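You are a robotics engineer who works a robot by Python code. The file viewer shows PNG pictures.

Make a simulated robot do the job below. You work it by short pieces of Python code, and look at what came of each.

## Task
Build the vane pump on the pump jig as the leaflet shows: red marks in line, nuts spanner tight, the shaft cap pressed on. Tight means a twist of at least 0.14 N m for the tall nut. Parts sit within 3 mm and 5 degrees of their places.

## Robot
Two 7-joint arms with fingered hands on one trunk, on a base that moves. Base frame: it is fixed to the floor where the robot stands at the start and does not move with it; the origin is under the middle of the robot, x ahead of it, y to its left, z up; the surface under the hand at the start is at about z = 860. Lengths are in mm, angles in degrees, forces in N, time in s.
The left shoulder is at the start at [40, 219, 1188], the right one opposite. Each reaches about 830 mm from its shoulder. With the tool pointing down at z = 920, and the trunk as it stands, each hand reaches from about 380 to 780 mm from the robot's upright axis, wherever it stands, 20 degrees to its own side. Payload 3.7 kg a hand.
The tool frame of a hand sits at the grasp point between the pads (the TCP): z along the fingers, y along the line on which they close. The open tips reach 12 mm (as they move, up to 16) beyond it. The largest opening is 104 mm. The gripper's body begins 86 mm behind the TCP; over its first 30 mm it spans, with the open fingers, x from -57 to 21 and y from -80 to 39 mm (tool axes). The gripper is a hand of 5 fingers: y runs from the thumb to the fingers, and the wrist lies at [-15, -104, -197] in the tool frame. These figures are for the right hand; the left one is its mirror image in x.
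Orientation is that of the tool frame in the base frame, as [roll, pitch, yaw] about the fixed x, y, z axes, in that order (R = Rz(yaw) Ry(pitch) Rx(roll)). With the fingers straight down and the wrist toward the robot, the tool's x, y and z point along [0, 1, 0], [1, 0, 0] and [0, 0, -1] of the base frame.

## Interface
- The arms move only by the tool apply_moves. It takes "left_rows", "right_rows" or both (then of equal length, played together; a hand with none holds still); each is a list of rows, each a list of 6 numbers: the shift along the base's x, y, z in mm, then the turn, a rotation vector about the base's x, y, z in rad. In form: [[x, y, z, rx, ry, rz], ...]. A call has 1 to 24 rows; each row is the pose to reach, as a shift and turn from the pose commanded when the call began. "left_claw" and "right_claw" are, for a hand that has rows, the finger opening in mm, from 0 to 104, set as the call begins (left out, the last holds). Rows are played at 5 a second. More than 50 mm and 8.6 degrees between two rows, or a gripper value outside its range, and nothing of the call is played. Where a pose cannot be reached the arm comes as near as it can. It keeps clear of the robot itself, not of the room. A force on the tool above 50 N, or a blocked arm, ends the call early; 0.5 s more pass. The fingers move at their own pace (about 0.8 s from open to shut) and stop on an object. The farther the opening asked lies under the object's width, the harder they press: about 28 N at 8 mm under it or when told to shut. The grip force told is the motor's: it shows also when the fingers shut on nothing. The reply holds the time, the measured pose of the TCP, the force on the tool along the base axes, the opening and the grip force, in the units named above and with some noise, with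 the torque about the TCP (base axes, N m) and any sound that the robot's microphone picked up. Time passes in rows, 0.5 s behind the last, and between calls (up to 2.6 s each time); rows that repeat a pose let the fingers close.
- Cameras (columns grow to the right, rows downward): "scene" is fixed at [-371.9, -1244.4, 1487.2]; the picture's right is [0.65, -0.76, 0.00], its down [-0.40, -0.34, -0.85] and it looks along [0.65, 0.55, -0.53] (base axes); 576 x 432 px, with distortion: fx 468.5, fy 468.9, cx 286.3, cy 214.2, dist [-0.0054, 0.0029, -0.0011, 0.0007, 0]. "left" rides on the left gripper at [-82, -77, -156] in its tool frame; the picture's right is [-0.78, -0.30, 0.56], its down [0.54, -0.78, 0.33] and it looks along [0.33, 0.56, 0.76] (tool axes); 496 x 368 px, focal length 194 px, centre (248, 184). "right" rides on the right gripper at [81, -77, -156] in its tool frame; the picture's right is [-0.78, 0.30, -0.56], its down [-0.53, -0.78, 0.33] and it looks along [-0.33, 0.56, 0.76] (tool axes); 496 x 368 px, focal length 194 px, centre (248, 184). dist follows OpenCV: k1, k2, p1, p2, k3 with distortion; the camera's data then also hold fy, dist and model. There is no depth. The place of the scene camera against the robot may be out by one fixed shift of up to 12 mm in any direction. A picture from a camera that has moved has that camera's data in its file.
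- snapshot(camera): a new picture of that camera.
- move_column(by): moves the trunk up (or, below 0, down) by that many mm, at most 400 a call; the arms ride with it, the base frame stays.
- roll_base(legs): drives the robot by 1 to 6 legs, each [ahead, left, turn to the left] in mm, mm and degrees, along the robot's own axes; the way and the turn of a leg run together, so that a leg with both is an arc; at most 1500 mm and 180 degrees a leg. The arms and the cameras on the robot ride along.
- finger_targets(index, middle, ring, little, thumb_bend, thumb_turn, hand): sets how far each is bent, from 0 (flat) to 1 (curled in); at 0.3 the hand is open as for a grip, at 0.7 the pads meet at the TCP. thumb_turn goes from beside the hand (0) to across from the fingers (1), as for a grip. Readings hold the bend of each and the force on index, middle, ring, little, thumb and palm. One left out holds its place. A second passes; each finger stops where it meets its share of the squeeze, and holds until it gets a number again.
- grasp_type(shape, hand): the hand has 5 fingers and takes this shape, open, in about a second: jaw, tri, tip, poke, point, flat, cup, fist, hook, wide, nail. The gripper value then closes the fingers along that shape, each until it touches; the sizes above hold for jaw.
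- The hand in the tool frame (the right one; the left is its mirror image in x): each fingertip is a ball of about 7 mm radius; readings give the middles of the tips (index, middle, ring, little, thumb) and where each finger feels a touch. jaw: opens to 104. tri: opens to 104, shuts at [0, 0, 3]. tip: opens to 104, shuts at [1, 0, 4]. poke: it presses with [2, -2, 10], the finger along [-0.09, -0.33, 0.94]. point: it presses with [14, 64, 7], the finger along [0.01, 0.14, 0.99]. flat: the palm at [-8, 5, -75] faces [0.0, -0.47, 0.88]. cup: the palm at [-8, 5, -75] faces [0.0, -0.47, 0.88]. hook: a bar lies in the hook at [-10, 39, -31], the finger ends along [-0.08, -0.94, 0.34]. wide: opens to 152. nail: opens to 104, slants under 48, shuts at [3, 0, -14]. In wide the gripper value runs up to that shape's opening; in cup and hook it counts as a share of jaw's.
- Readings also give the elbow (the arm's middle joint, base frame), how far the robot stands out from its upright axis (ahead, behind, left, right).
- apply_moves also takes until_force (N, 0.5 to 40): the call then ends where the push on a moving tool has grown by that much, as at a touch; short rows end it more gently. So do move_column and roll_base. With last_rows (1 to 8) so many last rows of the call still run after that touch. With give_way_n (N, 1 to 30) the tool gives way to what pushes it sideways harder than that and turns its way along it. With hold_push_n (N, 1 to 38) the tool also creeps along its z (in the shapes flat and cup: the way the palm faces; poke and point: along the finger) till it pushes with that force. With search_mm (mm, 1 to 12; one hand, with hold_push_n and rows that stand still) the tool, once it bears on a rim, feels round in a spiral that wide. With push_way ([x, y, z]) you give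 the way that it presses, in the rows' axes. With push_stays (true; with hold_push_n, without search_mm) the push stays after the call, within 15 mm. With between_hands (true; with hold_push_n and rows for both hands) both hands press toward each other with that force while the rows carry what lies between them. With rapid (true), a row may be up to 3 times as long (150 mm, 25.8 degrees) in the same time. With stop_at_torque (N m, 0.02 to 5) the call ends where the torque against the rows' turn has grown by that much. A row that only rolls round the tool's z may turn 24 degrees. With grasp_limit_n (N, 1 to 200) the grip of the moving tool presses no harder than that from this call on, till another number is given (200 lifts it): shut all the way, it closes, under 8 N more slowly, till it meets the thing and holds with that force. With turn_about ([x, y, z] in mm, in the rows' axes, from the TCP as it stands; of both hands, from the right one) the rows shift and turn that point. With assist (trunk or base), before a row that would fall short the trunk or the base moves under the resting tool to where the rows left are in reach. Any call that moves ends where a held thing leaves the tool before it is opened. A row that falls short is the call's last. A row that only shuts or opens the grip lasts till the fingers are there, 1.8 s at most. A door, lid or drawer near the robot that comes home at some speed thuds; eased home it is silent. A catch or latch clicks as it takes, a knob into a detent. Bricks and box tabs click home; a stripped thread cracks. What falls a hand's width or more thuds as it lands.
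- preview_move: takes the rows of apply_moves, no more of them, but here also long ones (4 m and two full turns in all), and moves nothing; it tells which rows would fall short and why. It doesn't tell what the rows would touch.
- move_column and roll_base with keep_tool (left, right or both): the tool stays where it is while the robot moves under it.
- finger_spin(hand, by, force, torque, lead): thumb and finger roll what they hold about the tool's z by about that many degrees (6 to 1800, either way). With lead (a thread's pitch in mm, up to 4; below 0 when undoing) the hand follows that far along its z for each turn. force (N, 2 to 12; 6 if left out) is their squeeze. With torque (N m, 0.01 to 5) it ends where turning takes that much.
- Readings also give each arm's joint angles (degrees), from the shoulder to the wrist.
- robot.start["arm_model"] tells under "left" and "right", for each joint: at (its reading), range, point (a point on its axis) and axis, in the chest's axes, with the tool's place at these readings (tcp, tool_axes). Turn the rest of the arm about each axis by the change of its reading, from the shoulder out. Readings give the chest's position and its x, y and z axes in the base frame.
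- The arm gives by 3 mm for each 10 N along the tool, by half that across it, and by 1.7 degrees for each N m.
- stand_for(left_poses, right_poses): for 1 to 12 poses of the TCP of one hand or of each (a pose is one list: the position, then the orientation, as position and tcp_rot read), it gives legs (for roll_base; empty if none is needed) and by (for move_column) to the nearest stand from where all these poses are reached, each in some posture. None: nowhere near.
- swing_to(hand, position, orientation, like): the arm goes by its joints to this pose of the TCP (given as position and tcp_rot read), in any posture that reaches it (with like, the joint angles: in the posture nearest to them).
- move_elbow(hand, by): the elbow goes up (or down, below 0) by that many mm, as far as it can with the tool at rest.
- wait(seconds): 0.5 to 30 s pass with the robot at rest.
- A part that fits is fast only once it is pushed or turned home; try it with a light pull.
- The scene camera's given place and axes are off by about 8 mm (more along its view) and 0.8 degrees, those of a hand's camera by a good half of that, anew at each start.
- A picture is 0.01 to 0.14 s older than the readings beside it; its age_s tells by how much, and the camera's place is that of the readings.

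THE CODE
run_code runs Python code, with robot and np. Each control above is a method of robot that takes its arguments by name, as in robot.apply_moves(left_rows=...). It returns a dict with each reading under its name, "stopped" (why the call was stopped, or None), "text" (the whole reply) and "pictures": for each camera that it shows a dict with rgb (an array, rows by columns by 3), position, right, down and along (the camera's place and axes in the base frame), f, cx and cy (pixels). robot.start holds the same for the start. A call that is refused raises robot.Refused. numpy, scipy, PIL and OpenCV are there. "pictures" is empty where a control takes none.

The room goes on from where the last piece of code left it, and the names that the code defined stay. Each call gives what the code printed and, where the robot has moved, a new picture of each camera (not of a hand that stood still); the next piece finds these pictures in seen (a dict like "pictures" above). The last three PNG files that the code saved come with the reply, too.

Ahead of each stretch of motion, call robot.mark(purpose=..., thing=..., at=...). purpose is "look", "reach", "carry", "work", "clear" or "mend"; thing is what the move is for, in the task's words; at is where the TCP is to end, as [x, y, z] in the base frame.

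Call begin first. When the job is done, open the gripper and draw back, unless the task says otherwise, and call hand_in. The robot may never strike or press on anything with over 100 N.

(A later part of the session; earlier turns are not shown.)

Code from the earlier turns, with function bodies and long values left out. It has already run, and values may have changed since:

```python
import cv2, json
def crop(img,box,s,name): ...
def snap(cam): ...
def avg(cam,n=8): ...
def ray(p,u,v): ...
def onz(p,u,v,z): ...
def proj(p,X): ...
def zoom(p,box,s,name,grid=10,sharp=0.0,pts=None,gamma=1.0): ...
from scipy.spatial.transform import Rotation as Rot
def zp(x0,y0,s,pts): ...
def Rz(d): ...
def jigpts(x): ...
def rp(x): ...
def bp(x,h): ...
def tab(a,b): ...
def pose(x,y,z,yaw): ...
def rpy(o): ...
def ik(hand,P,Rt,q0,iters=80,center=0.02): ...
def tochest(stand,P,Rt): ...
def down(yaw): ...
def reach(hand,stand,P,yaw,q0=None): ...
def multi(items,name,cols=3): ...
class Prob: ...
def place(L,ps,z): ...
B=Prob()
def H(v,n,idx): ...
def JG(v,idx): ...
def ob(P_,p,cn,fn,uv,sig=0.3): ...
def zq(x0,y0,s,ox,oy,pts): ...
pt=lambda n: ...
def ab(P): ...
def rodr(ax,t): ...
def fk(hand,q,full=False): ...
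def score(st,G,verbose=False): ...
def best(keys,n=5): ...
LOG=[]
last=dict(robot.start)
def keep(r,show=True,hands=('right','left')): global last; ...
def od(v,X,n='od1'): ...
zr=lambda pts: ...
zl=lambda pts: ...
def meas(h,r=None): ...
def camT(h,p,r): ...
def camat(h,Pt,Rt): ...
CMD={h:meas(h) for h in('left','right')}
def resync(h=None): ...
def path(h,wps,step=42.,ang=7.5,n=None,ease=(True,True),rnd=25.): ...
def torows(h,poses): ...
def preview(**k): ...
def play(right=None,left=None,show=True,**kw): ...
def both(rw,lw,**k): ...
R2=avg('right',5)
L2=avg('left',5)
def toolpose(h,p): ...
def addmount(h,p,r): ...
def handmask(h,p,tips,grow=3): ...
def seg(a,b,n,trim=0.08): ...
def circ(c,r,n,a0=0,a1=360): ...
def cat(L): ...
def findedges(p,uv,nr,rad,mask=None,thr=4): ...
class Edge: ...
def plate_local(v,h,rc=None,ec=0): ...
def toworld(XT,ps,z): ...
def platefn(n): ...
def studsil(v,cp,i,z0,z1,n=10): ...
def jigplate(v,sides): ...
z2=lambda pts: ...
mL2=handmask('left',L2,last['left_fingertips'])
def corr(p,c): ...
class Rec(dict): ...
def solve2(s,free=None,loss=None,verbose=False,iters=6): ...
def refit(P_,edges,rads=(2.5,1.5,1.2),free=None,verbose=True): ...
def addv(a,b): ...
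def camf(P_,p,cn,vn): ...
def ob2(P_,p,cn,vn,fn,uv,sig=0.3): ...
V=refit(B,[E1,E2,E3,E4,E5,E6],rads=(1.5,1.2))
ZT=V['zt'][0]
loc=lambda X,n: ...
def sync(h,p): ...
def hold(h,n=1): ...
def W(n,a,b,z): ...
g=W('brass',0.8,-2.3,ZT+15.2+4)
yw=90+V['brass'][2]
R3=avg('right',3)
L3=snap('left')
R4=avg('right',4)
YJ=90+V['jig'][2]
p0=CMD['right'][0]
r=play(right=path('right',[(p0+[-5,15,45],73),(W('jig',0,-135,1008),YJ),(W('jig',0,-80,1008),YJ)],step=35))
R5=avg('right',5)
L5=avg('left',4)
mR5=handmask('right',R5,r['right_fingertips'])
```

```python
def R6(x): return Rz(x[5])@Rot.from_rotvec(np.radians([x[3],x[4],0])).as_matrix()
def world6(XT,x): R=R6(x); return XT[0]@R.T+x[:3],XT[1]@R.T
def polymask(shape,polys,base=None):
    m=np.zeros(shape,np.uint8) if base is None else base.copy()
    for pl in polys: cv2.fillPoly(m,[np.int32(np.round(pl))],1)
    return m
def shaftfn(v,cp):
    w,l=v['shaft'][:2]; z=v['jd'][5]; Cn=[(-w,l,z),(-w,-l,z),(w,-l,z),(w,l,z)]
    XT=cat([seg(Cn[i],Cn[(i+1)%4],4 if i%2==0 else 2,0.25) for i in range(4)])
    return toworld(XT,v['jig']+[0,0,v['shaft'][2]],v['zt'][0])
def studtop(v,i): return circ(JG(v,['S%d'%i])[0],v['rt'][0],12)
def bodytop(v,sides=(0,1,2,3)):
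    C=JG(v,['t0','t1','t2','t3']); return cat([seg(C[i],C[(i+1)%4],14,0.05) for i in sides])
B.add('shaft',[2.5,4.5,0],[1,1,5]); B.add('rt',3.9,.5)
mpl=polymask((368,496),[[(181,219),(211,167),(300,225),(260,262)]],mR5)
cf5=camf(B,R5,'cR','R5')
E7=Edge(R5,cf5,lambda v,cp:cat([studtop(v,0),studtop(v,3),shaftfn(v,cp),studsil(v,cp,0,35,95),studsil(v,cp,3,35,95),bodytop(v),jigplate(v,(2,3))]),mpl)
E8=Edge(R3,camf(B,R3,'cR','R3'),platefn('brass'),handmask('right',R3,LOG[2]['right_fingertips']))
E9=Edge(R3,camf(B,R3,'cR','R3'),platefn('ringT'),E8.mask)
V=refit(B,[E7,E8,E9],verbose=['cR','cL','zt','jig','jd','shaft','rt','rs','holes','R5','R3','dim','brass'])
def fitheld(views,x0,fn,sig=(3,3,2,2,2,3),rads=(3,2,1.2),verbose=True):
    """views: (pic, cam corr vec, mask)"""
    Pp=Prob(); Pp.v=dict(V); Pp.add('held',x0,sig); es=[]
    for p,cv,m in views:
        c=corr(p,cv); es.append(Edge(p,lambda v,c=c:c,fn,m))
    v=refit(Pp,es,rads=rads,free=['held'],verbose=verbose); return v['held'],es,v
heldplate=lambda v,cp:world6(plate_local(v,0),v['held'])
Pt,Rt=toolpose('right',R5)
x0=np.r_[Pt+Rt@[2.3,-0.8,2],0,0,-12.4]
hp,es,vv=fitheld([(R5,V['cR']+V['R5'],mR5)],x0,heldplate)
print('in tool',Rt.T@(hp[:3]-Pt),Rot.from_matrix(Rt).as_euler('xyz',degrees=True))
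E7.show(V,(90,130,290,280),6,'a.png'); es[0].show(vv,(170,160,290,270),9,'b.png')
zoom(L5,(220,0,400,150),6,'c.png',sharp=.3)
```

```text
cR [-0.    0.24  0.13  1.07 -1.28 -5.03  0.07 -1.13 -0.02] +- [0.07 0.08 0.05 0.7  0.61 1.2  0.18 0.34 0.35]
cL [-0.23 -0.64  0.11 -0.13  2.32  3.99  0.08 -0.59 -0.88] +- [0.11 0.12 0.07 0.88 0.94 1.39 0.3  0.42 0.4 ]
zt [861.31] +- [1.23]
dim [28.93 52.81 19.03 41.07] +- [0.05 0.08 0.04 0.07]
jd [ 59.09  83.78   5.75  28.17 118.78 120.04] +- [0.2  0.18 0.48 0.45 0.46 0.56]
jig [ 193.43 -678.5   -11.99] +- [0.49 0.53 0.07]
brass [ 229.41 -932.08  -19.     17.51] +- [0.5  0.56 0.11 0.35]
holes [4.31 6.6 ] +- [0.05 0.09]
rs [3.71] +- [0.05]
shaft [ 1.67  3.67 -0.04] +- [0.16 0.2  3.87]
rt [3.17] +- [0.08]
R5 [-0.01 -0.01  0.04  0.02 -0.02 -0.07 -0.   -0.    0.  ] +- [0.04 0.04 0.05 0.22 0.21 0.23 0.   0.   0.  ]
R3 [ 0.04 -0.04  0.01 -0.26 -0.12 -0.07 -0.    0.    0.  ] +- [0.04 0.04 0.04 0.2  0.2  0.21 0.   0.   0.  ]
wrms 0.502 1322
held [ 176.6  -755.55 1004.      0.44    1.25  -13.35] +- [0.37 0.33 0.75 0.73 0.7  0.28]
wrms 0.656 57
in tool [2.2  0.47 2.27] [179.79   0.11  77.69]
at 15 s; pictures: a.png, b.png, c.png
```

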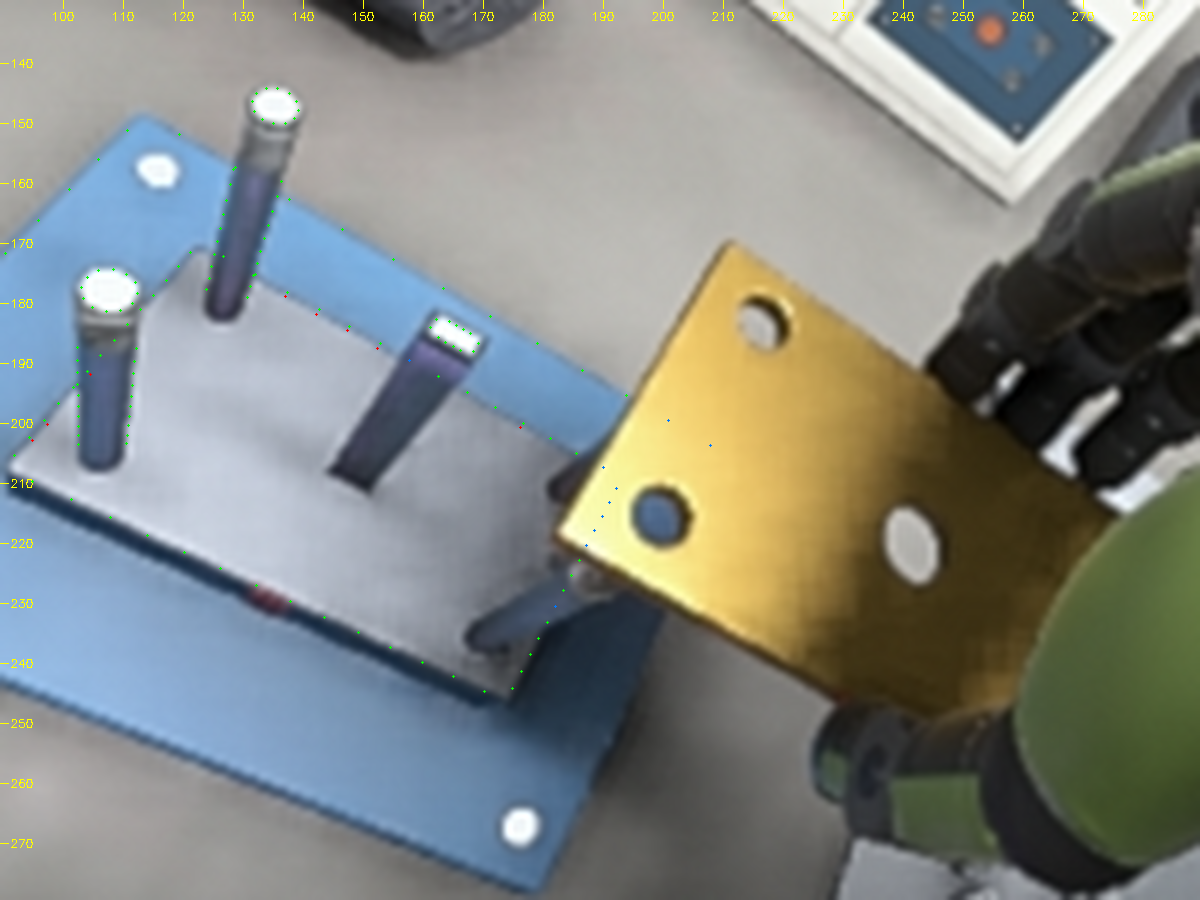

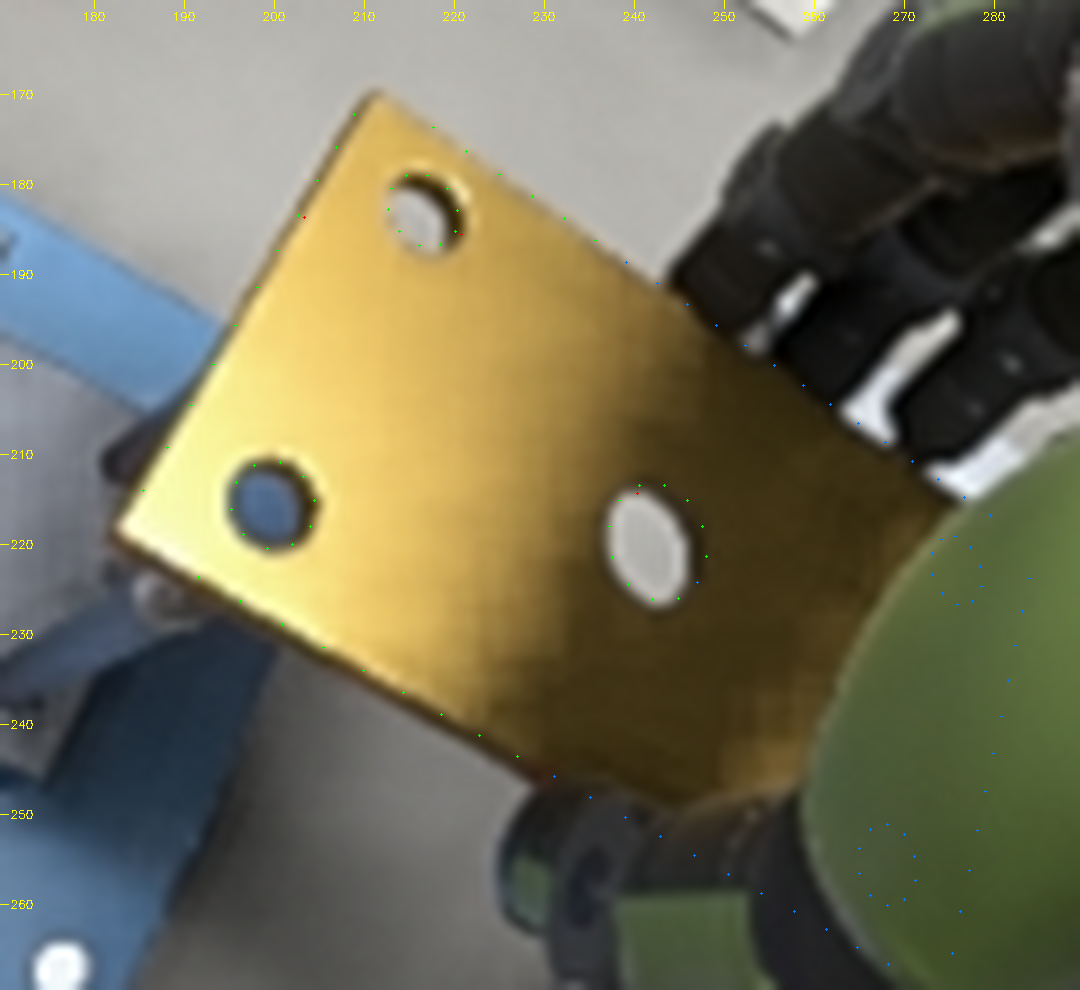

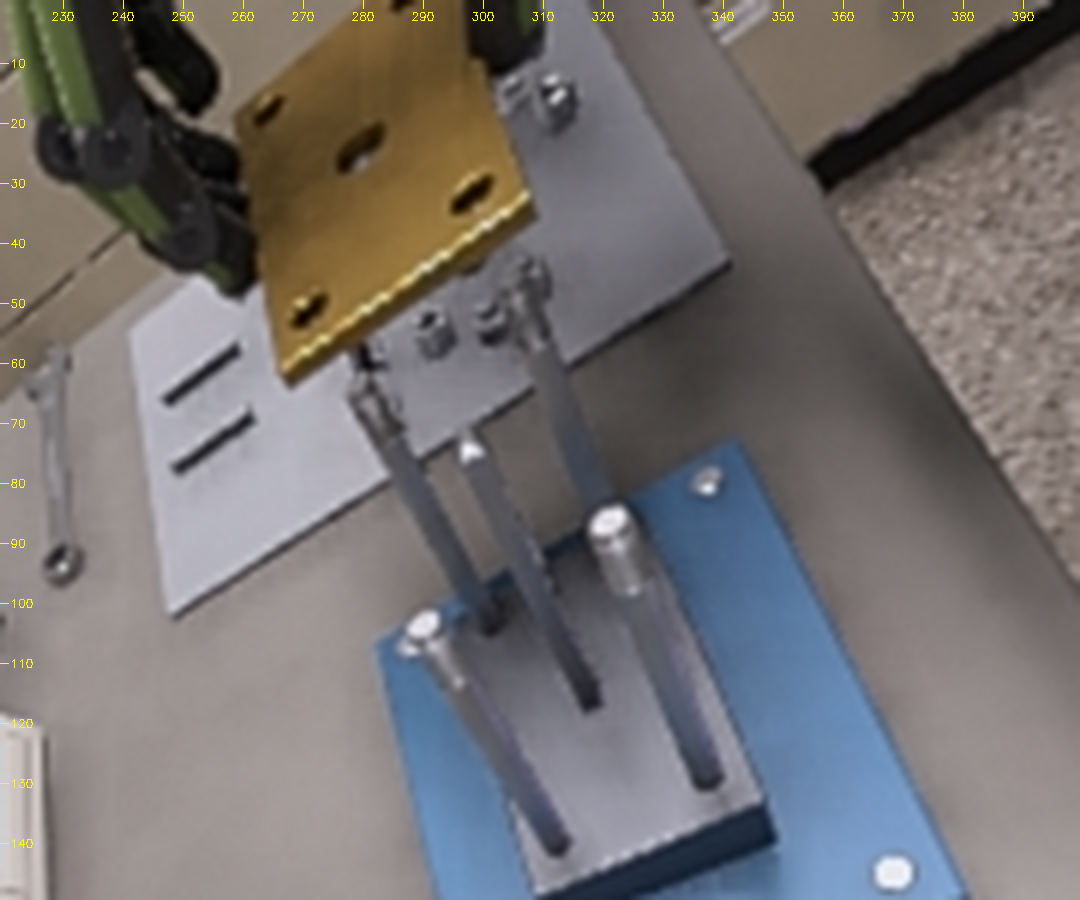

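```python
def retarget(h,held,tpos,tyaw,tilt=0.0):
    x=np.array(held,float).copy(); x[3:5]*=tilt
    dR=Rz(tyaw)@R6(x).T; P0,R0_=CMD[h]
    return np.array(tpos)+dR@(P0-held[:3]),dR@R0_
ZT=V['zt'][0]; ZS=ZT+V['jd'][4]; ZB=ZT+V['jd'][3]; print(ZS,ZB)
tp,tR=retarget('right',hp,W('jig',0,0,ZS+11.5),V['jig'][2],0.5)
r=play(right=path('right',[(tp+[-2,-10,9],tR),(tp,tR)],step=25,rnd=10))
R6_=avg('right',5); addmount('right',R6_,r); L6=avg('left',5)
mR6=handmask('right',R6_,r['right_fingertips'])
Pt5,Rt5=toolpose('right',R5); Pt,Rt=toolpose('right',R6_)
def carry6(x,T0,T1):
    dR=T1[1]@T0[1].T; R=dR@R6(x); yaw=np.degrees(np.arctan2(R[1,0],R[0,0])); w=np.degrees(Rot.from_matrix(Rz(yaw).T@R).as_rotvec())
    return np.r_[T1[0]+dR@(x[:3]-T0[0]),w[0],w[1],yaw+w[2]]
x0=carry6(hp,(Pt5,Rt5),(Pt,Rt)); print('pred',x0,'jig',V['jig'])
zoom(R6_,(150,150,300,300),7,'a.png',sharp=0.3,pts=proj(corr(R6_,V['cR']),JG(V,['S0','S1','S2','S3','s0','s1','s2','s3','C','c','t0','t1','t2','t3','P0','P1','P2','P3'])))
zoom(L6,(250,10,370,160),8,'b.png',sharp=0.3,pts=proj(corr(L6,V['cL']),world6(plate_local(V,0),x0)[0]))
```

```text
980.0979329069876 889.4795401638869
t 17.1 stopped: None
  right [192.7, -679.9, 994.7] [179.4, 0.0, 78.9] F [-0.8, 0.2, -2.8] T [0.0, 0.02, 0.03] w 51.5 g 8.8 ff [3.6, 4.0, 1.1, 0.0, 8.6, 0.1]
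  >> right joints allow a turn about the tool's z of: [80.0, -260.0]
pred [ 193.4  -678.42  993.87    0.45    0.7   -12.37] jig [ 193.43 -678.5   -11.99]
at 17 s; pictures: scene, right, a.png, b.png
```

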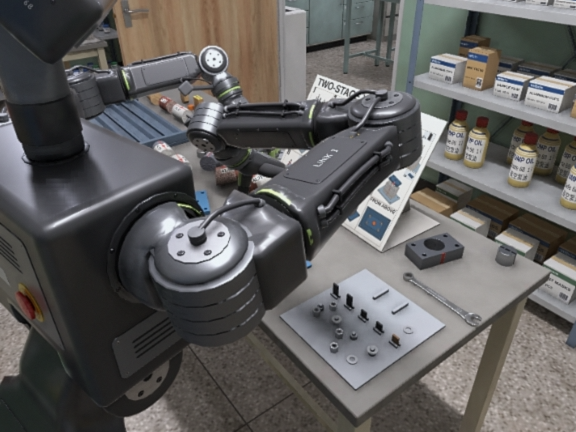

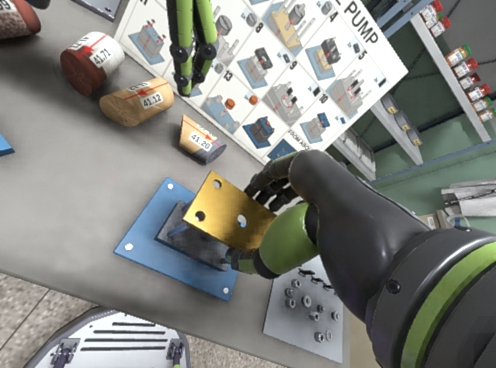

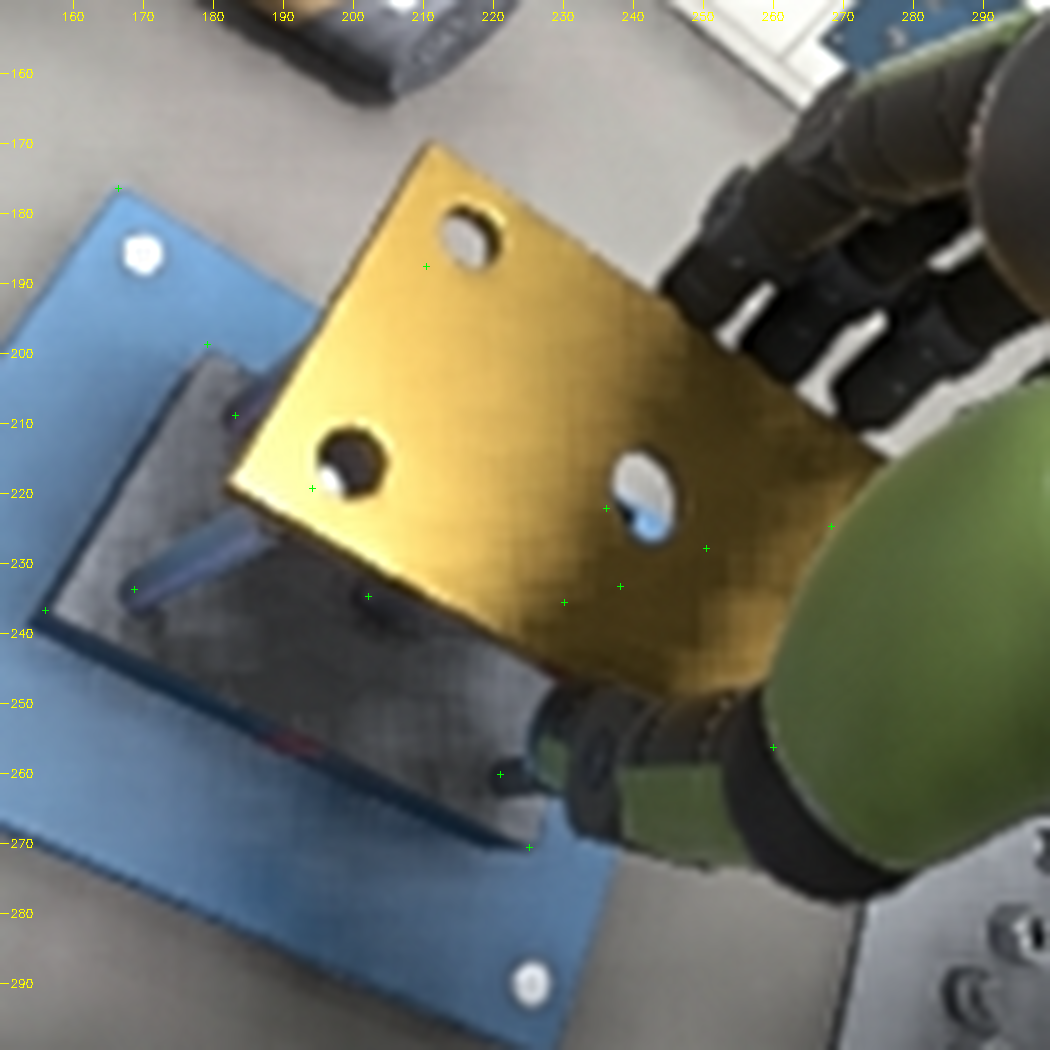

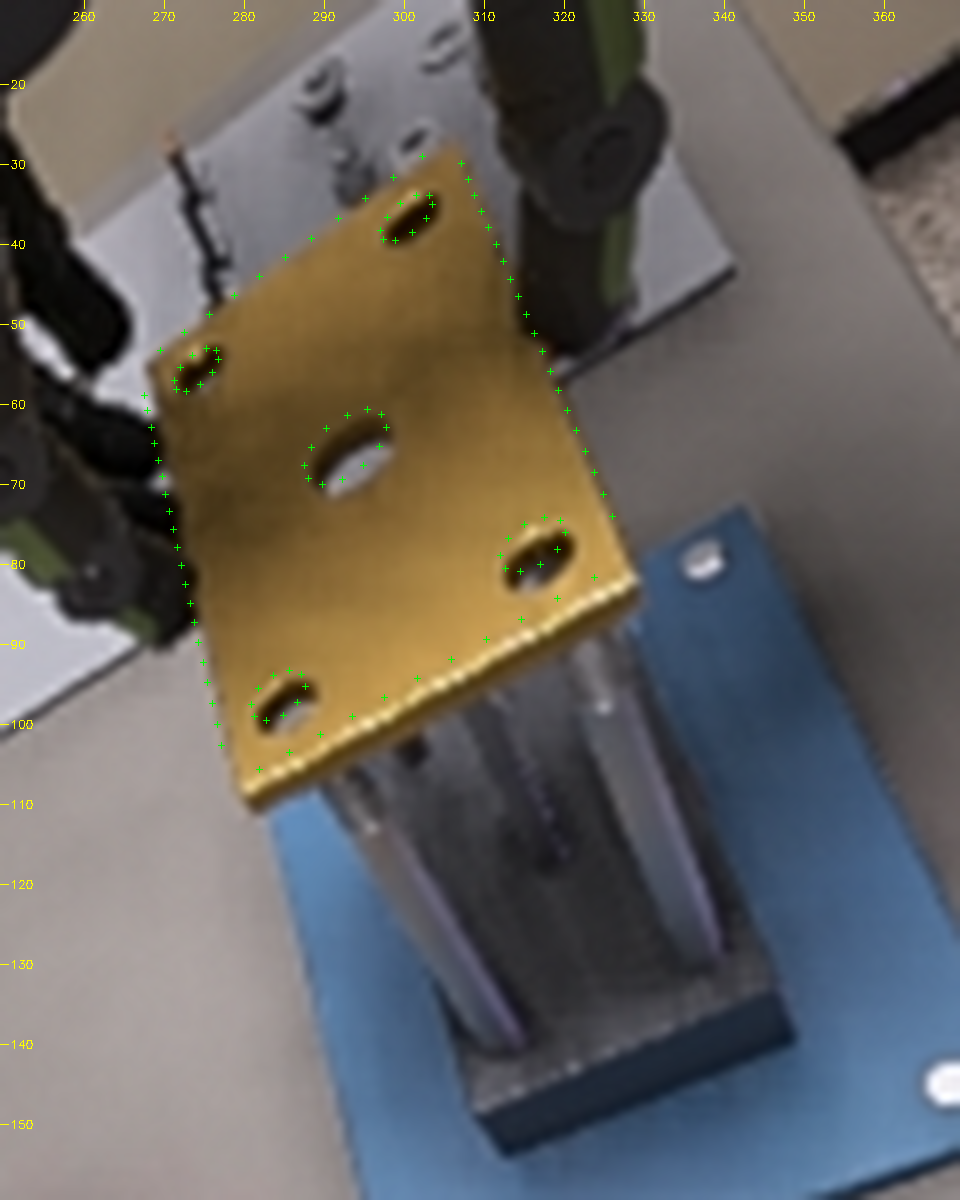

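```python
def hullmask(p,c,X,grow=2,base=None):
    m=np.zeros(p['rgb'].shape[:2],np.uint8); cv2.fillConvexPoly(m,cv2.convexHull(np.int32(np.round(proj(c,X)))),1)
    m=cv2.dilate(m,np.ones((2*grow+1,)*2,np.uint8)); return m if base is None else m|base
def boxpts(x,th):
    a,b=V['dim'][:2]; return np.array([(p*a,q*b,z) for p in(-1,1) for q in(-1,1) for z in(0,-th)])@R6(x).T+x[:3]
def screws(v): 
    A_,B_,z=v['screw'][:3]; return toworld(cat([circ((p*A_,q*B_,z),v['screw'][3],10) for p,q in((-1,1),(-1,-1),(1,-1),(1,1))]),v['jig'],v['zt'][0])
c=corr(R5,V['cR']); print([loc(onz(c,*q,ZT+8),'jig') for q in zp(60,110,5,[(281,242),(584,789)])])
B.add('screw',[47.5,72.5,8,4.3],[2,2,2,1])
VS=[.08,.08,.08,.4,.4,.4,1e-3,1e-3,1e-3]
for vn in('R0','R1','R2','R3','R5','L0','L1','L2'): B.pr[vn]=(np.zeros(9),np.array(VS))
Es=[Edge(R5,cf5,lambda v,cp:screws(v),mpl),Edge(L2,camf(B,L2,'cL','L2'),lambda v,cp:screws(v),polymask((368,496),[[(280,98),(298,98),(298,115),(280,115)]])),Edge(L2,camf(B,L2,'cL','L2'),lambda v,cp:jigplate(v,(0,2)))]
B.add('h6',x0,(3,3,3,2,2,3))
hp6=lambda v,cp:world6(plate_local(v,0),v['h6'])
mRj=hullmask(R6_,corr(R6_,V['cR']),boxpts(x0,6),3,mR6); mLj=hullmask(L6,corr(L6,V['cL']),boxpts(x0,8),3,mL2)
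cf6=camf(B,R6_,'cR','R6'); cl6=camf(B,L6,'cL','L6')
Ea=Edge(R6_,cf6,hp6,mR6); Eb=Edge(R6_,cf6,lambda v,cp:cat([screws(v),jigplate(v,(2,3)),studsil(v,cp,0,35,70,6)]),mRj)
Ec=Edge(L6,cl6,hp6,mL2); Ed=Edge(L6,cl6,lambda v,cp:cat([screws(v),jigplate(v,(0,2)),studsil(v,cp,0,35,95),studsil(v,cp,3,35,95)]),mLj); Ee=Edge(L6,cl6,platefn('blue'),mL2)
V=refit(B,Es+[Ea,Eb,Ec,Ed,Ee],rads=(3,2,1.3),verbose=['cR','cL','zt','jig','jd','screw','h6','R6','L6','R5','L2'])
Ea.show(V,(110,160,290,310),6,'a.png',[Eb]); Ec.show(V,(255,20,385,185),7,'b.png',[Ed]);
```

```text
[array([47.3, 72.9,  8. ]), array([-48.3, -73.4,   8. ])]
cR [ 0.02  0.27  0.14  1.29 -1.35 -4.53 -0.13 -0.9  -0.06] +- [0.07 0.08 0.05 0.69 0.62 1.16 0.18 0.33 0.34]
cL [-0.28 -0.49  0.12 -1.7   2.15  2.98  0.35 -0.61 -0.89] +- [0.1  0.1  0.06 0.78 0.84 1.27 0.28 0.4  0.37]
zt [861.72] +- [1.18]
jd [ 58.8   83.74   5.97  28.22 118.97 120.06] +- [0.14 0.16 0.47 0.44 0.45 0.56]
jig [ 193.39 -678.67  -12.01] +- [0.49 0.54 0.06]
L2 [ 0.11 -0.   -0.08  0.05  0.   -0.42 -0.    0.    0.  ] +- [0.06 0.06 0.05 0.32 0.34 0.31 0.   0.   0.  ]
R5 [-0.02  0.02  0.09  0.01  0.02 -0.29 -0.   -0.   -0.  ] +- [0.06 0.05 0.06 0.3  0.29 0.31 0.   0.   0.  ]
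screw [48.11 73.12  7.35  3.9 ] +- [0.11 0.13 0.44 0.06]
h6 [ 194.15 -679.02  992.63   -1.34    0.15  -13.01] +- [0.53 0.59 1.14 0.17 0.29 0.13]
R6 [ 0.04 -0.08 -0.01 -0.22 -0.06  0.41  0.    0.    0.  ] +- [0.06 0.06 0.06 0.3  0.3  0.32 0.   0.   0.  ]
L6 [-0.02 -0.06 -0.02 -0.41 -0.18  0.02  0.    0.    0.  ] +- [0.06 0.06 0.05 0.32 0.33 0.31 0.   0.   0.  ]
wrms 0.522 1806
at 17 s; pictures: a.png, b.png
```

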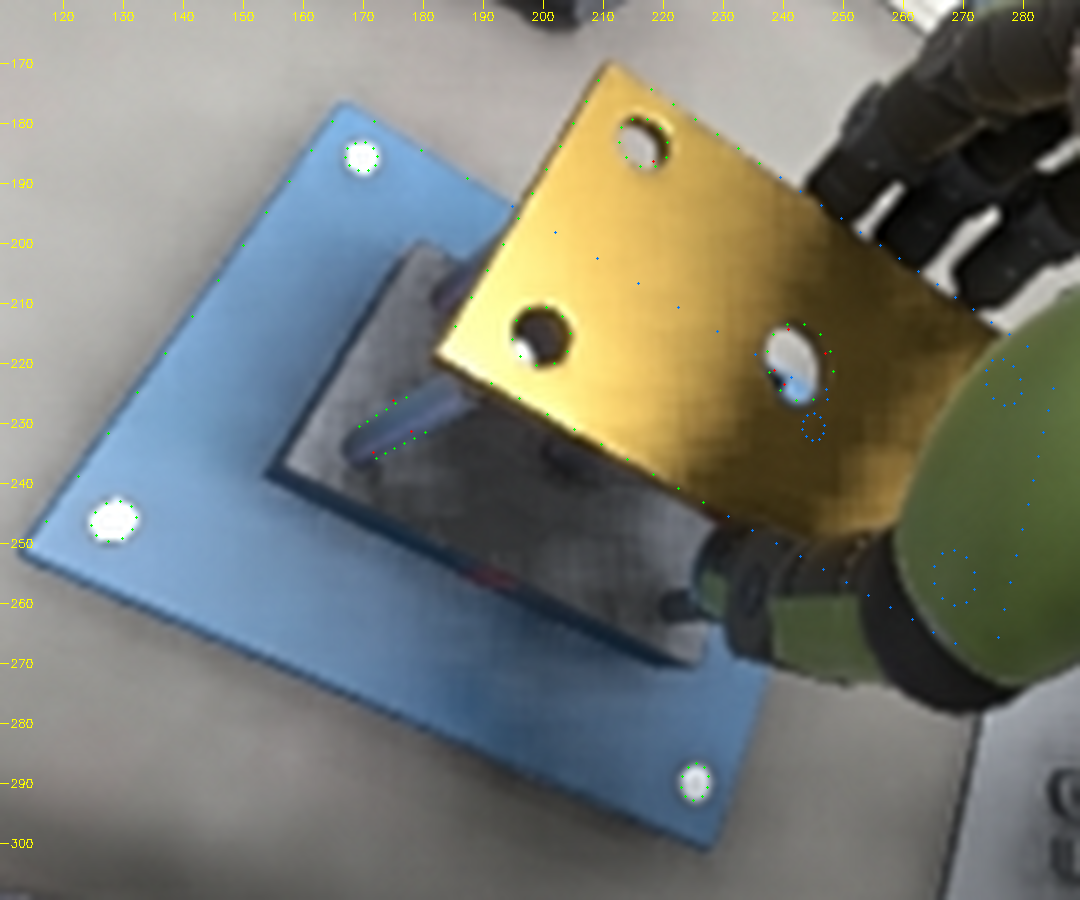

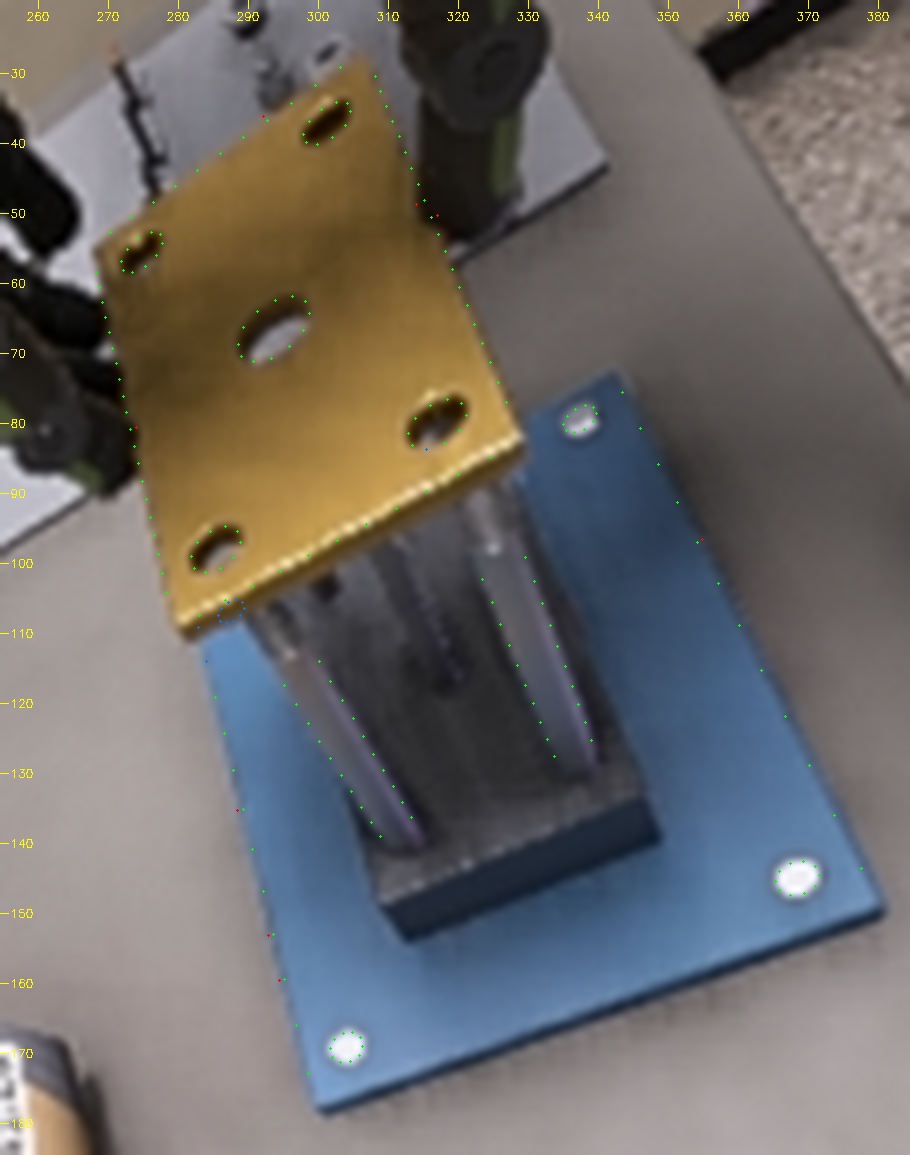

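```python
ZT=V['zt'][0]; ZS=ZT+V['jd'][4]; ZB=ZT+V['jd'][3]
tp,tR=retarget('right',V['h6'],W('jig',0,0,ZS+8.5),V['jig'][2],0.85)
rows=[(tp+[0,0,1.5],tR)]+[(tp-[0,0,d],tR) for d in(0.5,3,6,10,15,20)]
r=play(right=rows,until_force=4)
R7=avg('right',3); L7=avg('left',3)
multi([(R7,(160,150,290,280),5),(L7,(255,20,385,150),5)],'a.png',2)
```

```text
t 18.8 stopped: None
  right [193.7, -680.5, 970.6] [179.1, -0.9, 79.8] F [0.7, 0.1, -3.6] T [0.02, 0.01, 0.04] w 51.7 g 9.2 ff [3.7, 4.0, 1.1, 0.0, 8.5, 0.0]
  >> right joints allow a turn about the tool's z of: [70.0, -260.0]
at 19 s; pictures: scene, right, a.png
```

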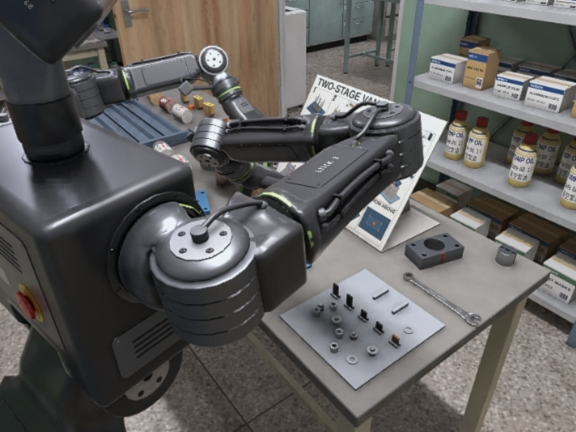

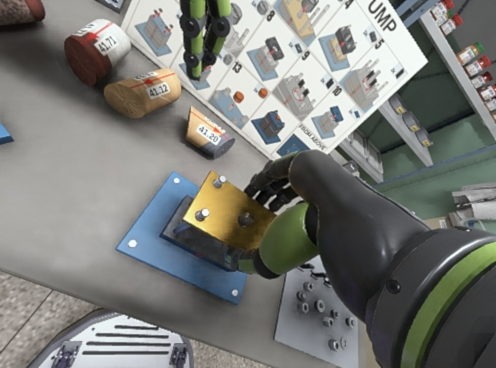

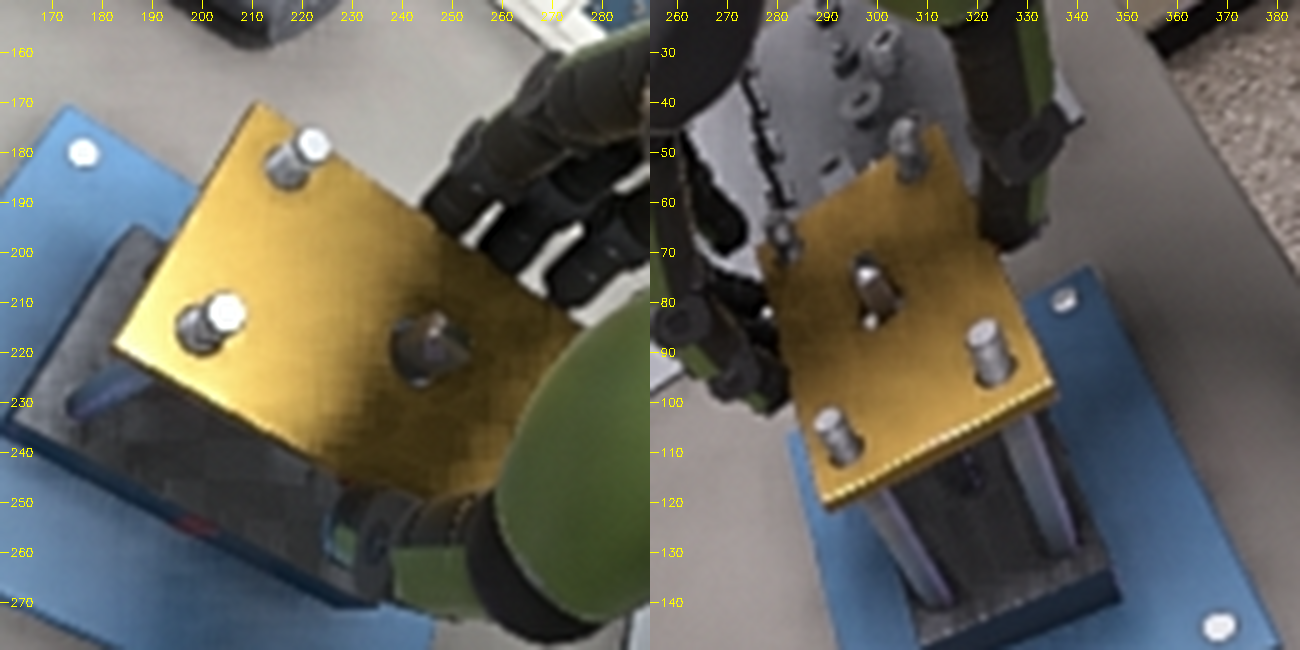

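```python
p0,R_=CMD['right']
r=play(right=[(p0-[0,0,d],R_) for d in(8,18,28,38,46,52,57,61,65,69,72,75)],until_force=5)
print(r['right_fingertips']); print([l for l in r['text'].split('\n') if 'touch' in l])
R7=avg('right',3); L7=avg('left',3)
multi([(R7,(160,120,340,280),4),(L7,(235,20,385,180),4)],'a.png',2)
```

```text
t 22.6 stopped: stopped in row 12 (right hand): the force on the tool changed by as much as was asked; the commanded pose now lies on the row's line, as far along as the tool got
  right [192.9, -680.3, 902.7] [179.1, -0.6, 79.9] F [1.3, 1.7, -1.8] T [-0.14, 0.08, 0.07] w 51.7 g 9.9 ff [3.8, 4.3, 1.3, 1.2, 9.3, 3.1]
  >> right joints allow a turn about the tool's z of: [70.0, -80.0] | stopped in row 12 (right hand): the force on the tool changed by as much as was asked; the commanded pose now lies on the row's line, as far along as the tool got
[[6.1, 33.7, 4.1], [-10.9, 33.1, 3.9], [-27.7, 33.8, 1.0], [-41.9, 28.8, -11.5], [0.2, -35.2, 3.9]]
['right_touch: [[6.0, 29.5, 4.6], [-11.1, 28.6, 5.0], [-27.5, 28.7, 2.5], [-42.2, 19.9, -75.6], [-0.3, -28.6, 2.6]]']
at 23 s; pictures: scene, right, a.png
```

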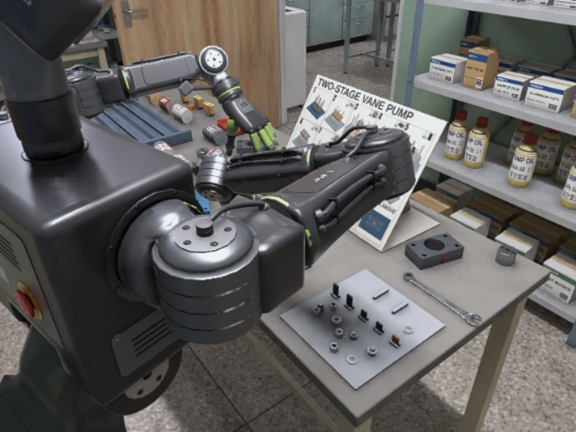

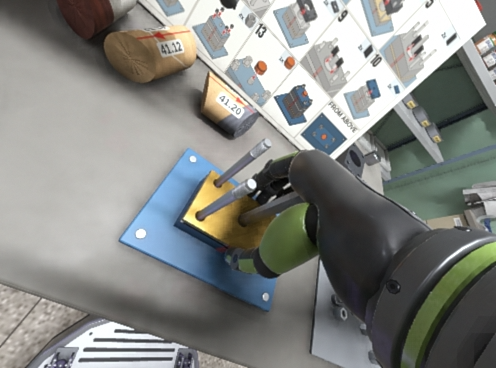

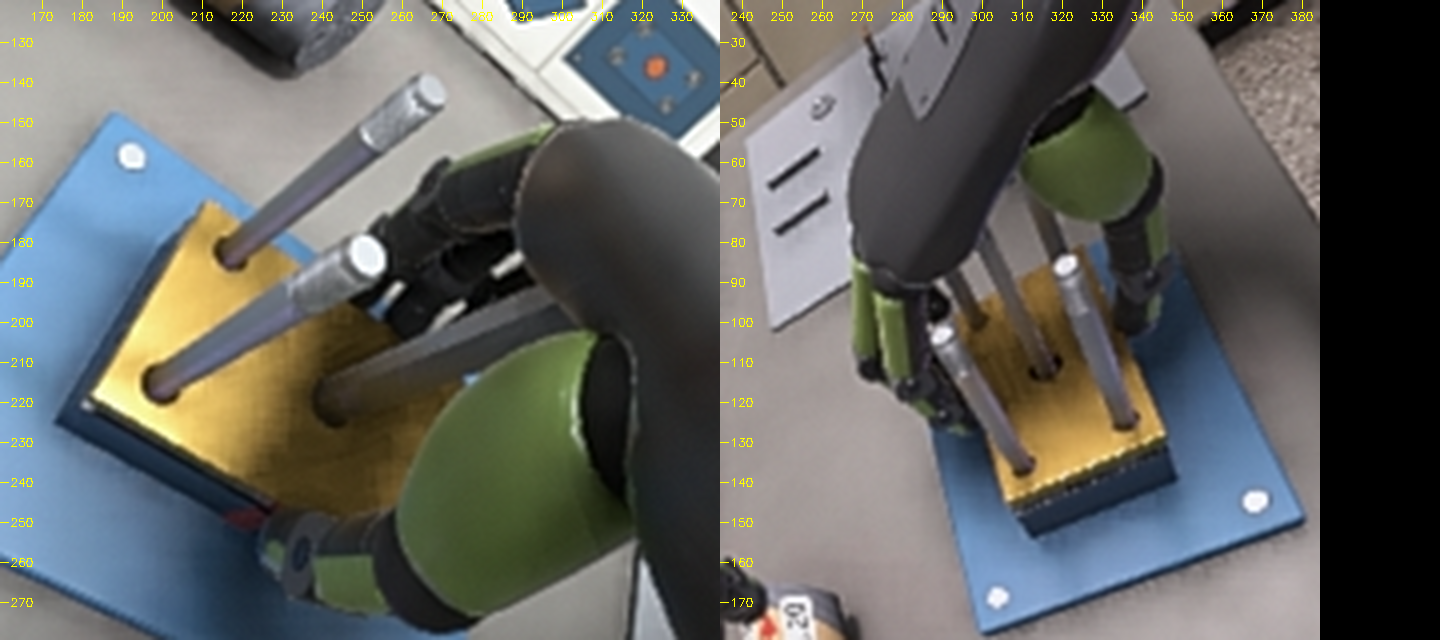

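```python
p0,R_=CMD['right']
robot.mark(purpose='clear',thing='brass plate',at=[193,-680,1005])
r=play(right=[(p0,R_)]+path('right',[(p0+[0,0,102],None)],step=35,ease=(True,False)),right_claw=68)
L8=avg('left',3); R8=avg('right',3)
rt=np.r_[V['rotT'][:2],940.]
ps=path('right',[(W('jig',50,-170,1015),88),(rt+[-20,5,45],103),(rt,103)])
preview(right=ps)
multi([(R8,(140,150,300,310),4),(L8,(255,20,385,180),4)],'a.png',2)
```

```text
t 25.5 stopped: None
  right [196.1, -681.7, 1002.4] [179.1, -1.0, 79.8] F [-0.3, 0.5, 0.5] T [0.0, -0.03, 0.01] w 68.9 g 0.2 ff [0.0, 0.1, 0.0, 0.1, 0.0, 0.1]
  >> right joints allow a turn about the tool's z of: [80.0, -260.0]
every row is in reach
right fingertips at the last pose, as now bent (base frame): [[550.0, -1055.0, 936.0], [553.0, -1072.0, 936.0], [558.0, -1088.0, 940.0], [561.0, -1102.0, 952.0], [470.0, -1080.0, 937.0]]
at 26 s; pictures: scene, right, a.png
```

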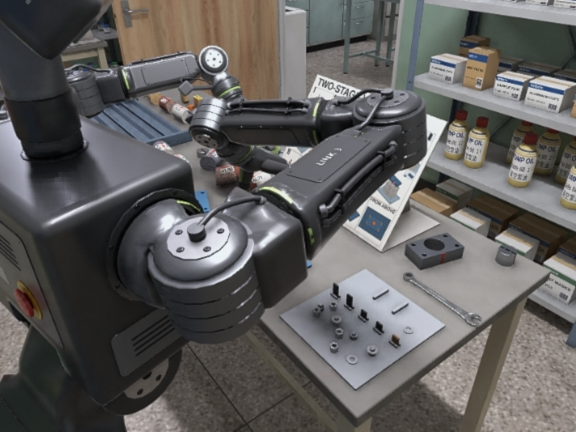

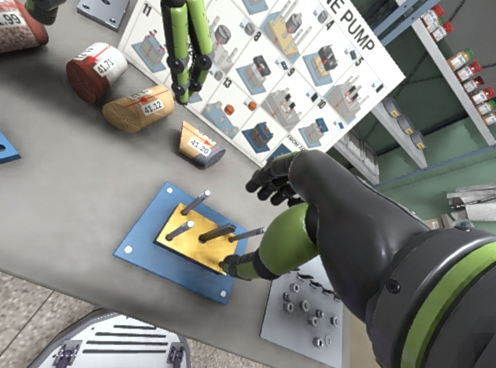

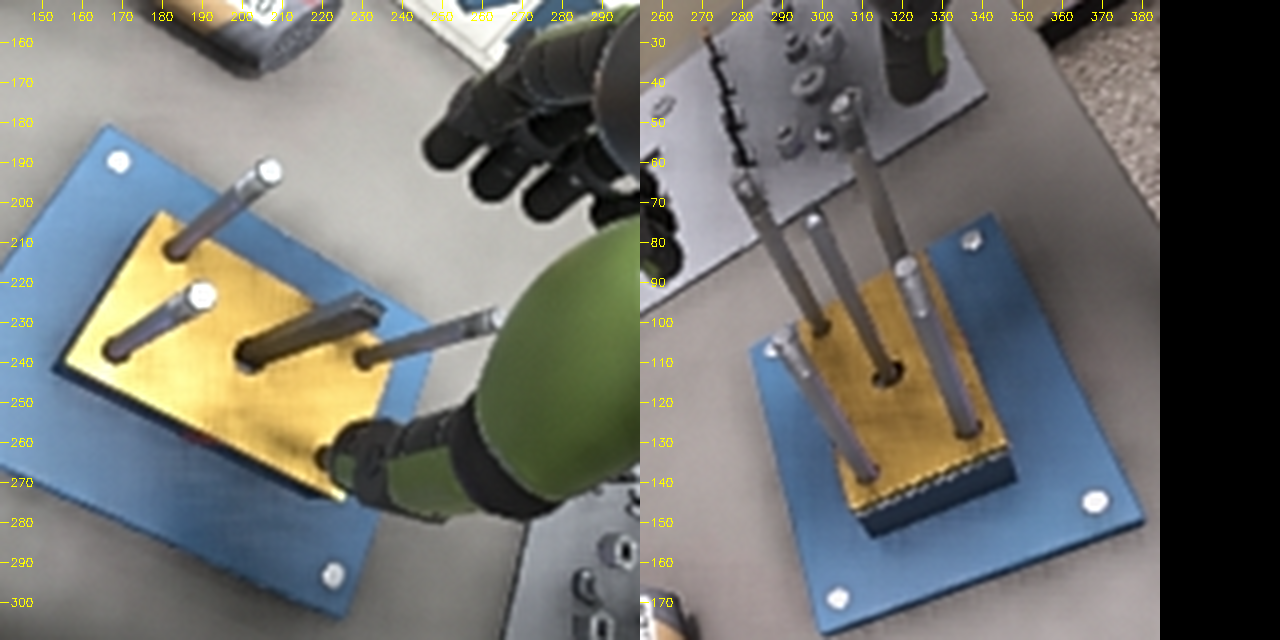

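```python
addmount('right',R8,last); tips8=last['right_fingertips']
robot.mark(purpose='reach',thing='tall rotor',at=[511,-1070,884])
r=play(right=ps,right_claw=54)
R9=avg('right',5); addmount('right',R9,r); tips9=r['right_fingertips']; print(tips9,r['right_joint angles'],r['right_elbow'])
zoom(R9,(190,190,260,260),14,'a.png',sharp=0.3,pts=proj(corr(R9,V['cR']),pt('rotT')(V)))
zoom(R9,(0,0,300,368),3,'b.png',sharp=0.3,grid=20)
```

```text
t 29.2 stopped: None
  right [513.7, -1070.3, 940.5] [-179.9, -0.2, 103.2] F [-0.1, -0.4, -0.5] T [-0.01, 0.01, -0.01] w 54.4 g 0.0 ff [0.0, 0.0, 0.0, 0.1, 0.0, 0.0]
  >> right joints allow a turn about the tool's z of: [70.0, 0.0]
[[5.9, 34.2, 3.6], [-10.4, 33.8, 4.1], [-27.3, 36.0, 0.0], [-42.2, 36.6, -12.2], [-0.3, -34.8, 2.9]] [83.8, 29.0, -87.3, 29.6, 97.2, -49.0, -15.8] [120.7, -1095.5, 1166.8]
at 29 s; pictures: scene, right, a.png, b.png
```

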